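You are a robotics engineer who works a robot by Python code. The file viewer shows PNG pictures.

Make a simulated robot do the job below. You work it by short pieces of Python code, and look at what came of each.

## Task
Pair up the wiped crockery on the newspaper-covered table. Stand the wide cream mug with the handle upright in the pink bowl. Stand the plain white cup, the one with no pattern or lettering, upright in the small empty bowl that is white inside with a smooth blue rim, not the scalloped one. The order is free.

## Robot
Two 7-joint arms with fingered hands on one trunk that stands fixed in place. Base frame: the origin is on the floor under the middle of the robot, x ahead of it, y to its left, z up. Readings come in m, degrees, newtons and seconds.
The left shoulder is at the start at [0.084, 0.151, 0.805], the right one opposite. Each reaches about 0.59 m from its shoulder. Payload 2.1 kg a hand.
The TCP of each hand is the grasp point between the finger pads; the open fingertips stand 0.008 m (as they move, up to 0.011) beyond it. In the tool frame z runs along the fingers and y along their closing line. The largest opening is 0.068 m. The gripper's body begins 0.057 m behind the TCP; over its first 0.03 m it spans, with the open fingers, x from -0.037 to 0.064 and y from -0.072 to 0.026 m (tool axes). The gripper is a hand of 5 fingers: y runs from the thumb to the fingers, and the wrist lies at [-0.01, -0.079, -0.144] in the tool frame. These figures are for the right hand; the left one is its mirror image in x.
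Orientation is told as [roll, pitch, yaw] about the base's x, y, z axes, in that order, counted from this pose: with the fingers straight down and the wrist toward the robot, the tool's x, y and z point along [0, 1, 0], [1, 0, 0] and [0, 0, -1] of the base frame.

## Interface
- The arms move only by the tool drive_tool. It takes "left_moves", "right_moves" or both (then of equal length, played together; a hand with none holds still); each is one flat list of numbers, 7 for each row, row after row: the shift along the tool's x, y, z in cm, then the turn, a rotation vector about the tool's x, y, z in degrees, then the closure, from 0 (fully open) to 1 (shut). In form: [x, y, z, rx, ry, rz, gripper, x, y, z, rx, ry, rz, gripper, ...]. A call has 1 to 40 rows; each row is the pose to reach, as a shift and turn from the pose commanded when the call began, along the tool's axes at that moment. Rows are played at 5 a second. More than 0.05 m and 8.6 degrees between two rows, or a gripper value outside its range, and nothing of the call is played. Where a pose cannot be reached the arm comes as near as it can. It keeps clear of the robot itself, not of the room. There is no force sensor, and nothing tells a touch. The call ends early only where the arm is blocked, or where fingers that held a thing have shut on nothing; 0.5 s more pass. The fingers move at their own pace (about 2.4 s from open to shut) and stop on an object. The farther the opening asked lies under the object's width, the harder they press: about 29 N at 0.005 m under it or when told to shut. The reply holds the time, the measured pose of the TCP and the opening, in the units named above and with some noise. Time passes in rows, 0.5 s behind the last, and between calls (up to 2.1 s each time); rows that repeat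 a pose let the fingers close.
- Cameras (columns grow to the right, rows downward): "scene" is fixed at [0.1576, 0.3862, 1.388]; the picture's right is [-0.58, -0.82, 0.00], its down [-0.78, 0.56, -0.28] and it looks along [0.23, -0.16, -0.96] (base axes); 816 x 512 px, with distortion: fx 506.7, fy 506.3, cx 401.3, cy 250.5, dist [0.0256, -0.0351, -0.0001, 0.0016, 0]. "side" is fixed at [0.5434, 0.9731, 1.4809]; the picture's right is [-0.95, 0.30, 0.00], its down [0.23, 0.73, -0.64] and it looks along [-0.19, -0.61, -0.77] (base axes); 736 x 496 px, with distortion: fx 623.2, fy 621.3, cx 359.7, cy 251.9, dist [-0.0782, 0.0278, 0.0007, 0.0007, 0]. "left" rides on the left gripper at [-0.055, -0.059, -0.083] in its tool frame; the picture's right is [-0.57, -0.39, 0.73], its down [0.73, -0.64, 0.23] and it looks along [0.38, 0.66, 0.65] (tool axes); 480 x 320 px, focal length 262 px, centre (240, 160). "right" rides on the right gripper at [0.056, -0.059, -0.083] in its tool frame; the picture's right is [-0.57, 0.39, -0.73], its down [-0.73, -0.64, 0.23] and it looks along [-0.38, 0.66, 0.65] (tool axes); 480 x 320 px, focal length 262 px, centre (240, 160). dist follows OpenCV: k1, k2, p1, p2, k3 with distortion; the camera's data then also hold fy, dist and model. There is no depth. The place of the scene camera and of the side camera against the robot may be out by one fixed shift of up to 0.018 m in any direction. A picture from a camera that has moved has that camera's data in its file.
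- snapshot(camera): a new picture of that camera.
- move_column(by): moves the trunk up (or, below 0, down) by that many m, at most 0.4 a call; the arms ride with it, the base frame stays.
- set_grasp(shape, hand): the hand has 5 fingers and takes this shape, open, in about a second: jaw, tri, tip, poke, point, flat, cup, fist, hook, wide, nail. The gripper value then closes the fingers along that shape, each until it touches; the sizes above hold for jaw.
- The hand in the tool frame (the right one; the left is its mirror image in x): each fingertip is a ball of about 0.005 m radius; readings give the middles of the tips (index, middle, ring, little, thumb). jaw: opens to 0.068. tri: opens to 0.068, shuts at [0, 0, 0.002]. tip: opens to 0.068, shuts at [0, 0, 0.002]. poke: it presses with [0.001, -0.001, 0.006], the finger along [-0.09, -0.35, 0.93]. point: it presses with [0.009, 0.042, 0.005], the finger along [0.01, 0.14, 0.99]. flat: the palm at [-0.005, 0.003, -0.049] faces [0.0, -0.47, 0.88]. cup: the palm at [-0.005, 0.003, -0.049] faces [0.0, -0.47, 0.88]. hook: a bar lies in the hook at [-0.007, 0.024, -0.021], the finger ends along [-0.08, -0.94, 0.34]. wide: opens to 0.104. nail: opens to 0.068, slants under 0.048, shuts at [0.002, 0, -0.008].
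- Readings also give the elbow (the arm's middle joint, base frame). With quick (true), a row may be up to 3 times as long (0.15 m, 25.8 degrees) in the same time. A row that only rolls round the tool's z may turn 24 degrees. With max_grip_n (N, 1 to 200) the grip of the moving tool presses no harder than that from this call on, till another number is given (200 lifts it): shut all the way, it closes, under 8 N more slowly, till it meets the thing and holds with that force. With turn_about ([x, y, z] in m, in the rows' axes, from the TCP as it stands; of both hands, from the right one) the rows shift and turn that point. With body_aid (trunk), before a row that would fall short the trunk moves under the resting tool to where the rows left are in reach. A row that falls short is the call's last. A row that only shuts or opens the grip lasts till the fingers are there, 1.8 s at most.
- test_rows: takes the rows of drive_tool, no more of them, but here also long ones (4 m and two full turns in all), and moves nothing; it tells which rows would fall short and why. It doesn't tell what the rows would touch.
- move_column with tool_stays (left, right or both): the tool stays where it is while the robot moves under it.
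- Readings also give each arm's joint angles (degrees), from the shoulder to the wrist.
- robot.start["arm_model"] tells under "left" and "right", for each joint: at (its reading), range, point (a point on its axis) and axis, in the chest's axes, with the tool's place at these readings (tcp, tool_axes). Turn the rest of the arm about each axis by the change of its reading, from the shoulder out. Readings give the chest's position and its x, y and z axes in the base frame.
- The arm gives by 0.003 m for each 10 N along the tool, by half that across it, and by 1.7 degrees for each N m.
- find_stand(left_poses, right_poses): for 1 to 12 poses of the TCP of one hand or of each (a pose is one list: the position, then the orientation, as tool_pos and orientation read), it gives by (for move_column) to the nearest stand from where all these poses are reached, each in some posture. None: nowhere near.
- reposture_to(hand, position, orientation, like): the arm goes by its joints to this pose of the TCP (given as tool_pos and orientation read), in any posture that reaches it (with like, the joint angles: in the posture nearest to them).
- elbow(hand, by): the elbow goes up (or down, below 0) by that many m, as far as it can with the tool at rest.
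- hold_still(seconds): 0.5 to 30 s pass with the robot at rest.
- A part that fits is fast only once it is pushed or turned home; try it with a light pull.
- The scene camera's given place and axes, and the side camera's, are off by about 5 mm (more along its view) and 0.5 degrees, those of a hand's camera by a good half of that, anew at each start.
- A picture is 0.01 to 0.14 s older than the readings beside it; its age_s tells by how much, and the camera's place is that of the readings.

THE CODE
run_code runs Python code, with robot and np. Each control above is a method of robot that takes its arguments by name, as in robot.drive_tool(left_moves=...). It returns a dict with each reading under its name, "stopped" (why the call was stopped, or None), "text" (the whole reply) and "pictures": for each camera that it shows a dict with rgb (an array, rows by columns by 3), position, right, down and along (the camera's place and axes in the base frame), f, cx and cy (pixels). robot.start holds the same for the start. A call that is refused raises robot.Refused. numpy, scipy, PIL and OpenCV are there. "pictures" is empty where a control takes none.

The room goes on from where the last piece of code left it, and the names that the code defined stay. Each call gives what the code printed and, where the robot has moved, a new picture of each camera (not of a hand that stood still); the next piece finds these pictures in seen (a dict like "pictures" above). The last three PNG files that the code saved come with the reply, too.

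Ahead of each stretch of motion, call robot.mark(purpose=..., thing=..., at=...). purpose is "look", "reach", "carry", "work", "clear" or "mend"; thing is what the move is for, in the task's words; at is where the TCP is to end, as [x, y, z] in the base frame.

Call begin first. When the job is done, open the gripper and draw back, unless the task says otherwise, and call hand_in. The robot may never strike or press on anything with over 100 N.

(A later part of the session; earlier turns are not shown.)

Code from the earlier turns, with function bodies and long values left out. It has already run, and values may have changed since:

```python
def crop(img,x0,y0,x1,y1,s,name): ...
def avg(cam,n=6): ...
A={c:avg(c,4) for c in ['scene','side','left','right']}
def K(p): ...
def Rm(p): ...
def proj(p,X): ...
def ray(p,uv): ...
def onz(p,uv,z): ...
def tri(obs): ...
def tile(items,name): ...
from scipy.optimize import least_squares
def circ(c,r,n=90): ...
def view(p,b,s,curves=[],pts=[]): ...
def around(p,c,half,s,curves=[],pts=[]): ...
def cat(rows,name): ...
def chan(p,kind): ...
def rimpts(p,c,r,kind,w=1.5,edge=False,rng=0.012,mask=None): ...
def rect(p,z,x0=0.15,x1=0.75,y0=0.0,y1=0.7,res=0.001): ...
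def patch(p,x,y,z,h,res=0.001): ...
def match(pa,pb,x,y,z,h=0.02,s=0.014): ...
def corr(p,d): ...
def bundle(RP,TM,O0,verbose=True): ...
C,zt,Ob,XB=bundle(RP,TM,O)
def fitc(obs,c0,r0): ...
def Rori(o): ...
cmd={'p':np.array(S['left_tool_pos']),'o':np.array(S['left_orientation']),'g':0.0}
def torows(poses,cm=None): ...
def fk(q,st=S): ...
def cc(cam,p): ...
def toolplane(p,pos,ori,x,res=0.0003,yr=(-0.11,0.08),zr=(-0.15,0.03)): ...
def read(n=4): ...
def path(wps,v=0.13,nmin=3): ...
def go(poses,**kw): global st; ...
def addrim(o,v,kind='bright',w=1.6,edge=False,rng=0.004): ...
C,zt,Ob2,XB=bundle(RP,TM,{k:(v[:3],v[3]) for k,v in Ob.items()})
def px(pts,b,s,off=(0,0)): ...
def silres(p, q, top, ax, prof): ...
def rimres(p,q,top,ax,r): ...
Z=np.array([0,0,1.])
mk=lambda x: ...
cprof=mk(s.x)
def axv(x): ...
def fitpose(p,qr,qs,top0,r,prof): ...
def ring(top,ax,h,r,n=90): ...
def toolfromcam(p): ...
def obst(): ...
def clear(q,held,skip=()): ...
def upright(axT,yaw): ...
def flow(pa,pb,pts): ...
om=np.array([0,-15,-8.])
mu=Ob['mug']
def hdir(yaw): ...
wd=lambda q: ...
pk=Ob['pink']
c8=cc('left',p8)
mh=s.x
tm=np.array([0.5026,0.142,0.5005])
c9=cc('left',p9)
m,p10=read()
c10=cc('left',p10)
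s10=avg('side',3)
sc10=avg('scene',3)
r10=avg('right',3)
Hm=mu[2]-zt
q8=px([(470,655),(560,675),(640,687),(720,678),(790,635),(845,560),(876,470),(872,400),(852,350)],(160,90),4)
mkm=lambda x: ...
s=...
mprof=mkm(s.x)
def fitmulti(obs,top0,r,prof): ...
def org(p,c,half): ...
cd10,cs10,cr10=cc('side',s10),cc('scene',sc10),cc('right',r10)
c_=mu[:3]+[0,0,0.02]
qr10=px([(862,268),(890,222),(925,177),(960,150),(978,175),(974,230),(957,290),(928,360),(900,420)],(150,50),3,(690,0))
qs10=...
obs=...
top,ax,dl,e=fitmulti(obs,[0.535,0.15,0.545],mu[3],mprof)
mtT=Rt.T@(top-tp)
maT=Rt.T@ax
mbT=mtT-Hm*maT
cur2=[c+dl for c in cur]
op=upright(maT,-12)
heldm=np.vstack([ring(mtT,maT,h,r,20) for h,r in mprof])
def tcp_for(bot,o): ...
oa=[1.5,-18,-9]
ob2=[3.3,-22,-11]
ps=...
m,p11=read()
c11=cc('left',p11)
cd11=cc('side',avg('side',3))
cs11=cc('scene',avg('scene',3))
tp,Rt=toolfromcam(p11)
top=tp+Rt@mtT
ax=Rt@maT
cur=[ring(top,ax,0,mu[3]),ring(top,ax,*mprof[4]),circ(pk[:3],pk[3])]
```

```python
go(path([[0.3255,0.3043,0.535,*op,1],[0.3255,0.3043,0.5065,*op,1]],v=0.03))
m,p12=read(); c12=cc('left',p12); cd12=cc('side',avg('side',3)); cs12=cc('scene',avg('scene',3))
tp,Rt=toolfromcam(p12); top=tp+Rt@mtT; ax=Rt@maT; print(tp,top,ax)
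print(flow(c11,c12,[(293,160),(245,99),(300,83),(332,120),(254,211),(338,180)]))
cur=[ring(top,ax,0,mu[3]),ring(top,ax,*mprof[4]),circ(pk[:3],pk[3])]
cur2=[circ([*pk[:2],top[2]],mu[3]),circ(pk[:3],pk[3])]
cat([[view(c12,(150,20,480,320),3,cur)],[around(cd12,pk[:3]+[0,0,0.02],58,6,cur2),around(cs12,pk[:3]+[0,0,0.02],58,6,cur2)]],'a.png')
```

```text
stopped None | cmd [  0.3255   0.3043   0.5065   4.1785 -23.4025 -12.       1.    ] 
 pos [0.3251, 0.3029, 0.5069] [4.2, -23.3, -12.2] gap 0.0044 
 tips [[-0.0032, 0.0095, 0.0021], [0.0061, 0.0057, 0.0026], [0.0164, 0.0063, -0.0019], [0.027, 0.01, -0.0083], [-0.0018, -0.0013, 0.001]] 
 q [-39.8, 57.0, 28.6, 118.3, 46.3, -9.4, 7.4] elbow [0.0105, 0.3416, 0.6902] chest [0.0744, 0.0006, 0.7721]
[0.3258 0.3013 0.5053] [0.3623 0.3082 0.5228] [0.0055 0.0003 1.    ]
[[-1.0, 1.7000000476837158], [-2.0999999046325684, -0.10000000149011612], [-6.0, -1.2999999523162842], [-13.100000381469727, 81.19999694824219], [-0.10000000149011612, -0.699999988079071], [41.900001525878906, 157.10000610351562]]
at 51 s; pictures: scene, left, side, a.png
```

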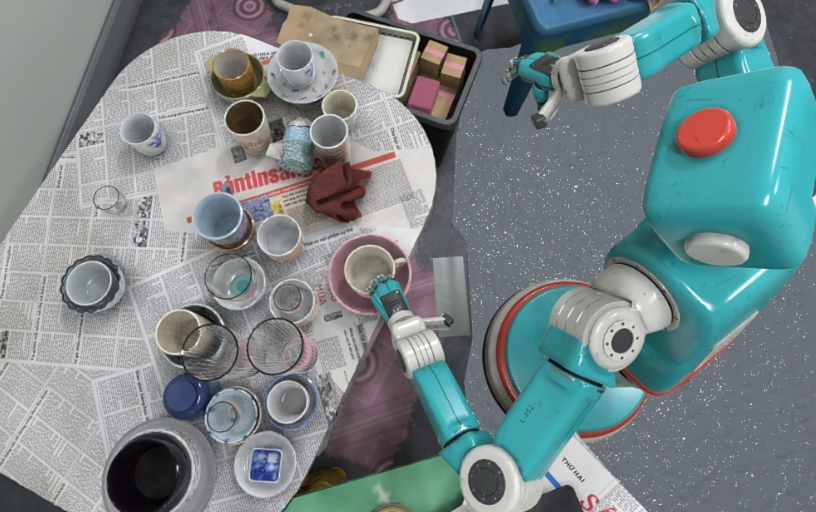

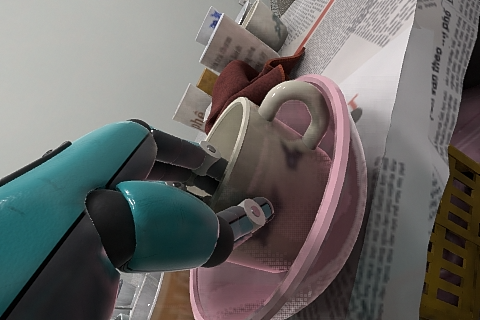

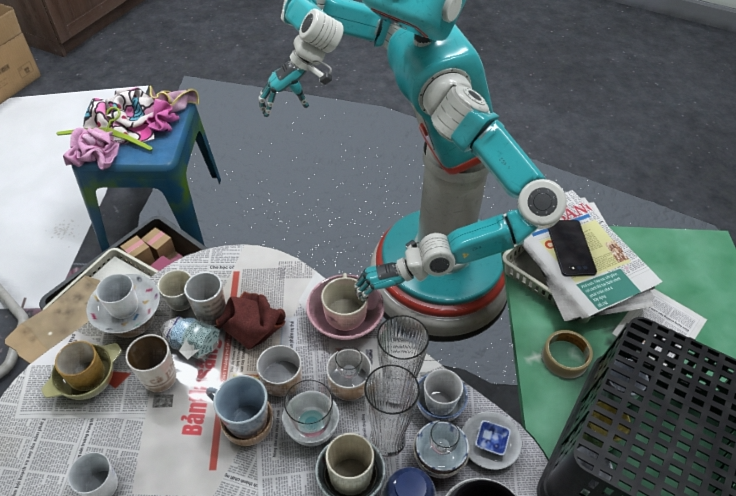

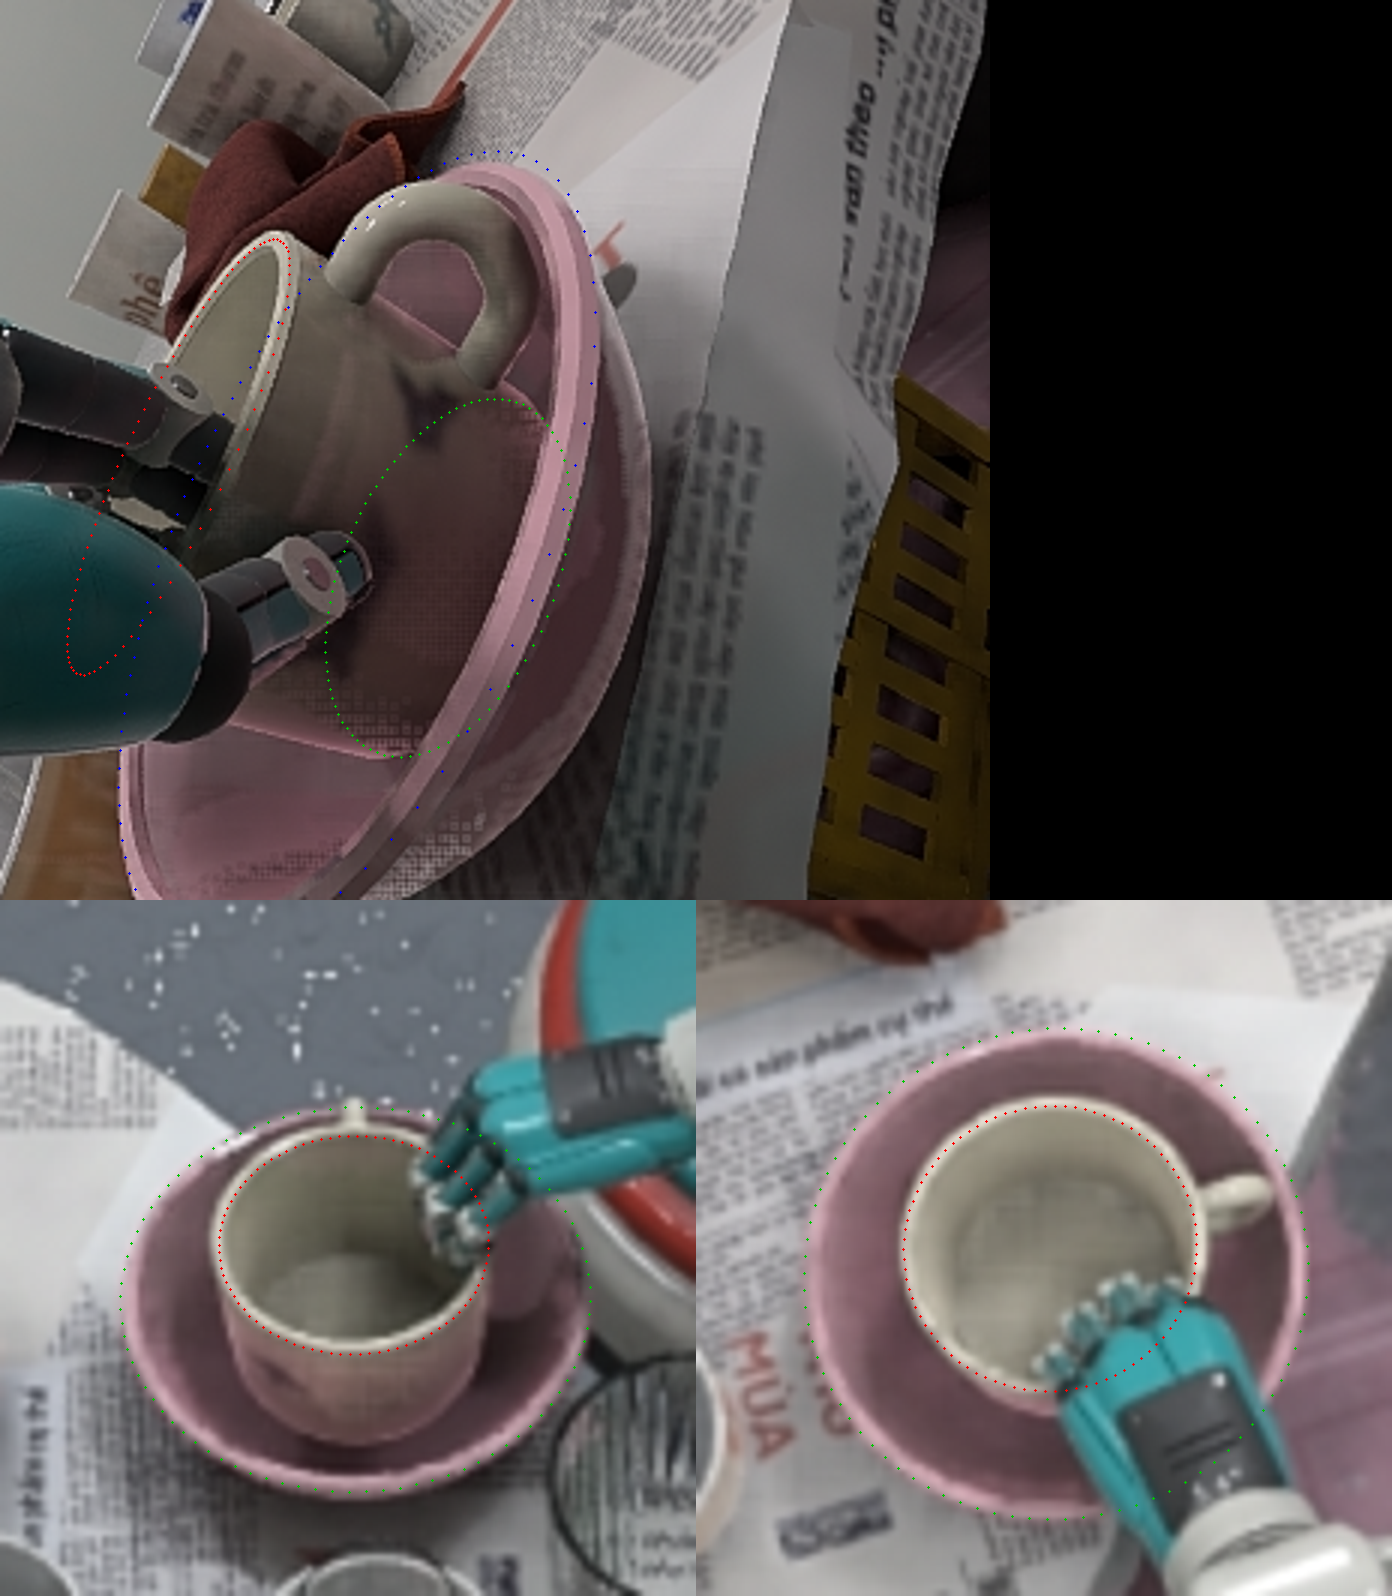

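```python
robot.mark(purpose="clear",thing="wide cream mug with the handle",at=[0.295,0.32,0.65])
p0=cmd['p'].copy(); cmd['g']=0.68
ps=[[*p0,*op,0.68]]+list(path([[p0[0],p0[1],0.548,*op,0.68],[0.315,0.31,0.595,2,-13,-10,0.42],[0.295,0.32,0.65,0,0,-6,0.0]],v=0.06))
for q in ps: print(np.array(q),clear(np.array(q),[],('pink',))[0],round(wd(np.array(q)),3))
go(ps);
```

```text
[  0.3255   0.3043   0.5065   4.1785 -23.4025 -12.       0.68  ] (0.087, 'ram2', 'fing') 0.262
[  0.3255   0.3043   0.5087   4.1785 -23.4025 -12.       0.68  ] (0.088, 'ram2', 'fing') 0.261
[  0.3255   0.3043   0.5152   4.1785 -23.4025 -12.       0.68  ] (0.091, 'ram2', 'fing') 0.257
[  0.3255   0.3043   0.5254   4.1785 -23.4025 -12.       0.68  ] (0.095, 'ram2', 'fing') 0.251
[  0.3255   0.3043   0.5389   4.1785 -23.4025 -12.       0.68  ] (0.103, 'ram2', 'fing') 0.244
[  0.3252   0.3045   0.5546   4.0961 -23.0345 -11.9365   0.6713] (0.105, 'glass1', 'wrist') 0.236
[  0.3219   0.3063   0.5717   3.3276 -19.5322 -11.3109   0.5872] (0.104, 'glass1', 'wrist') 0.228
[  0.3167   0.3091   0.589    2.2858 -14.5168 -10.3351   0.461 ] (0.105, 'glass1', 'palm') 0.223
[  0.3119   0.3116   0.6055   1.5763 -10.5752  -9.3943   0.35  ] (0.104, 'glass1', 'fing') 0.221
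[ 0.3069  0.3141  0.6204  1.005  -7.0984 -8.4031  0.2426] (0.105, 'glass1', 'fing') 0.221
[ 0.3022  0.3165  0.6329  0.5581 -4.1435 -7.4592  0.1452] (0.106, 'glass1', 'fing') 0.223
[ 0.2984  0.3184  0.6422  0.2441 -1.8909 -6.684   0.0675] (0.106, 'glass1', 'fing') 0.225
[ 0.2959  0.3196  0.648   0.0603 -0.4803 -6.1765  0.0173] (0.105, 'glass1', 'fing') 0.227
[ 0.295  0.32   0.65   0.    -0.    -6.    -0.   ] (0.105, 'glass1', 'fing') 0.227
stopped None | cmd [ 0.295  0.32   0.65   0.    -0.    -6.    -0.   ] 
 pos [0.293, 0.32, 0.6489] [0.0, -0.2, -6.3] gap 0.1034 
 tips [[-0.0044, 0.0565, -0.0096], [0.0068, 0.0571, -0.0091], [0.0192, 0.0563, -0.0123], [0.0294, 0.0503, -0.0247], [-0.0005, -0.0561, -0.0102]] 
 q [-45.9, 62.0, 82.4, 130.0, 86.1, -71.5, 6.6] elbow [0.0206, 0.3537, 0.7259] chest [0.0767, 0.0001, 0.7732]
at 55 s; pictures: scene, left, side
```

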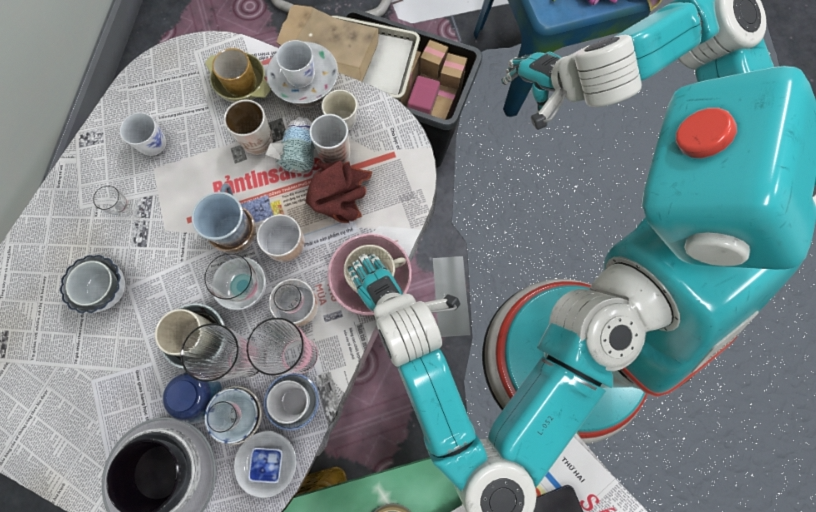

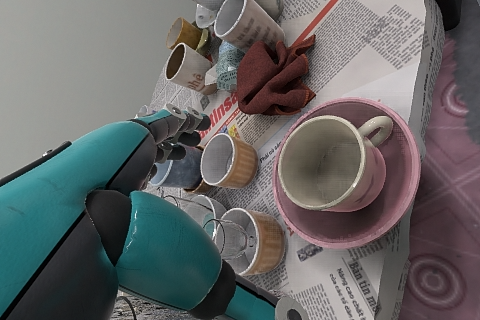

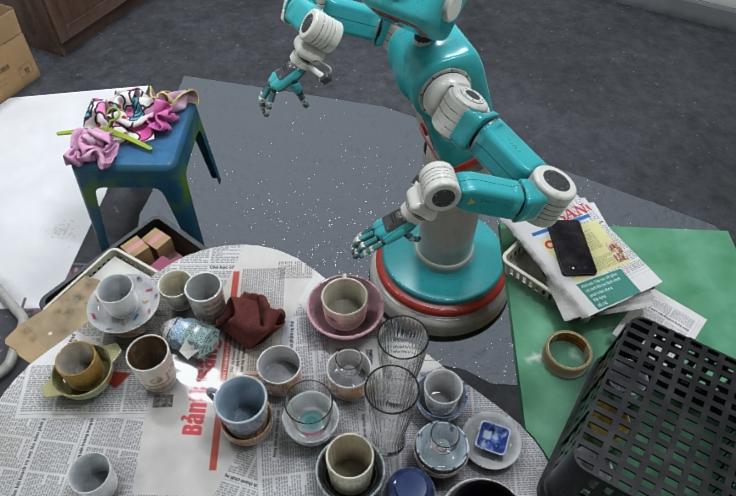

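```python
m,pe=read(); ce=cc('left',pe); cde=cc('side',avg('side',4)); cse=cc('scene',avg('scene',4))
for n,c0,r,views,prof in [('mug',np.r_[pk[:2],0.523],mu[3],[(ce,2.2,False),(cde,1.6,True)],mprof),('cup',np.r_[Ob['blue'][:2],0.524],0.032,[(cse,1.6,False),(cde,1.6,False)],cprof)]:
    obs=[(p,rimpts(p,c0,r+0.001,'bright',w=w,rng=0.005),[],1,f) for p,w,f in views]
    t,a,d,e=fitmulti(obs,c0,r,prof); print(n,'rim',t,'off centre mm',1e3*np.linalg.norm(t[:2]-c0[:2]),'tilt',np.degrees(np.arccos(a[2])),'err',e)
df=lambda a,b:np.clip(np.abs(a['rgb'].astype(int)-b['rgb'].astype(int))*3,0,255).astype(np.uint8)
cat([[df(cse,A['scene']),df(cde,A['side'])],[view(cde,(290,260,490,440),4),view(cse,(240,220,430,440),3)]],'a.png')
```

```text
mug rim [0.3636 0.3079 0.5247] off centre mm 0.5864275943400387 tilt 0.40923409504658687 err 0.2858815707485444
cup rim [0.2572 0.5387 0.5238] off centre mm 0.30597201836099697 tilt 2.3876688470771854 err 0.28894576600417005
at 55 s; pictures: a.png
```

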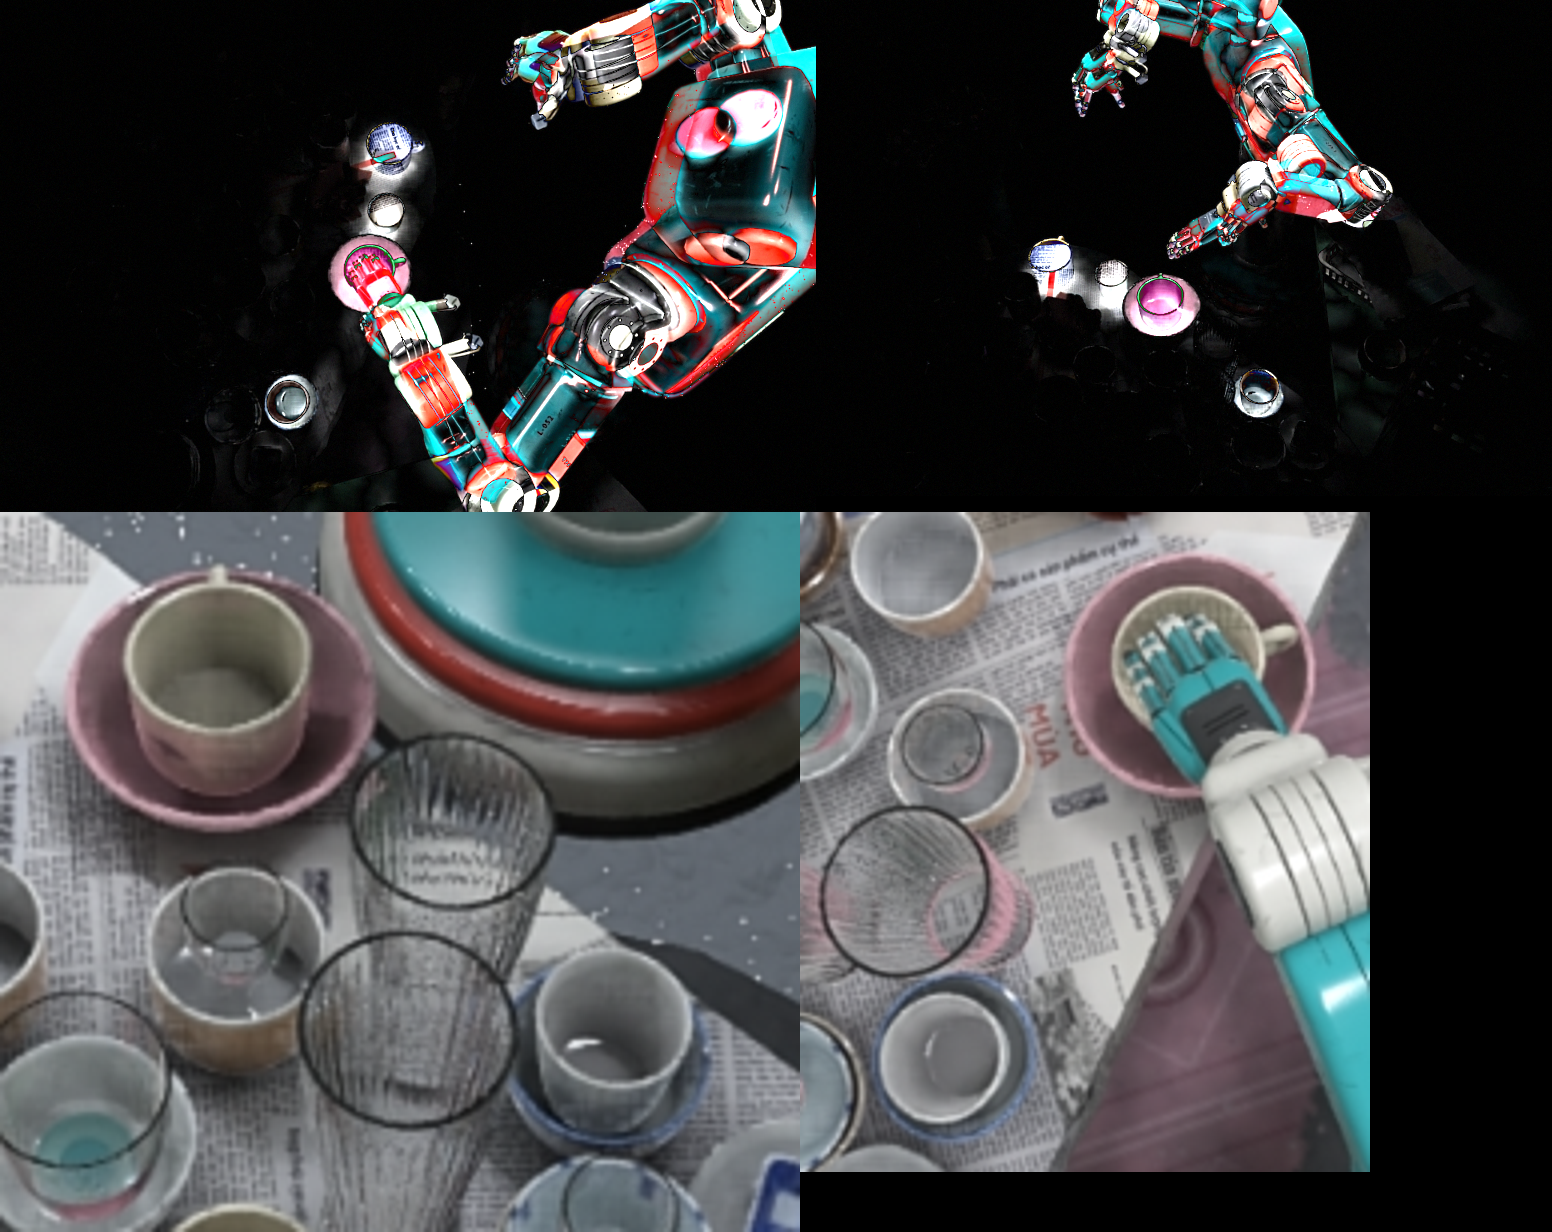

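Request:
hand_in()

```text
Handed in.
```

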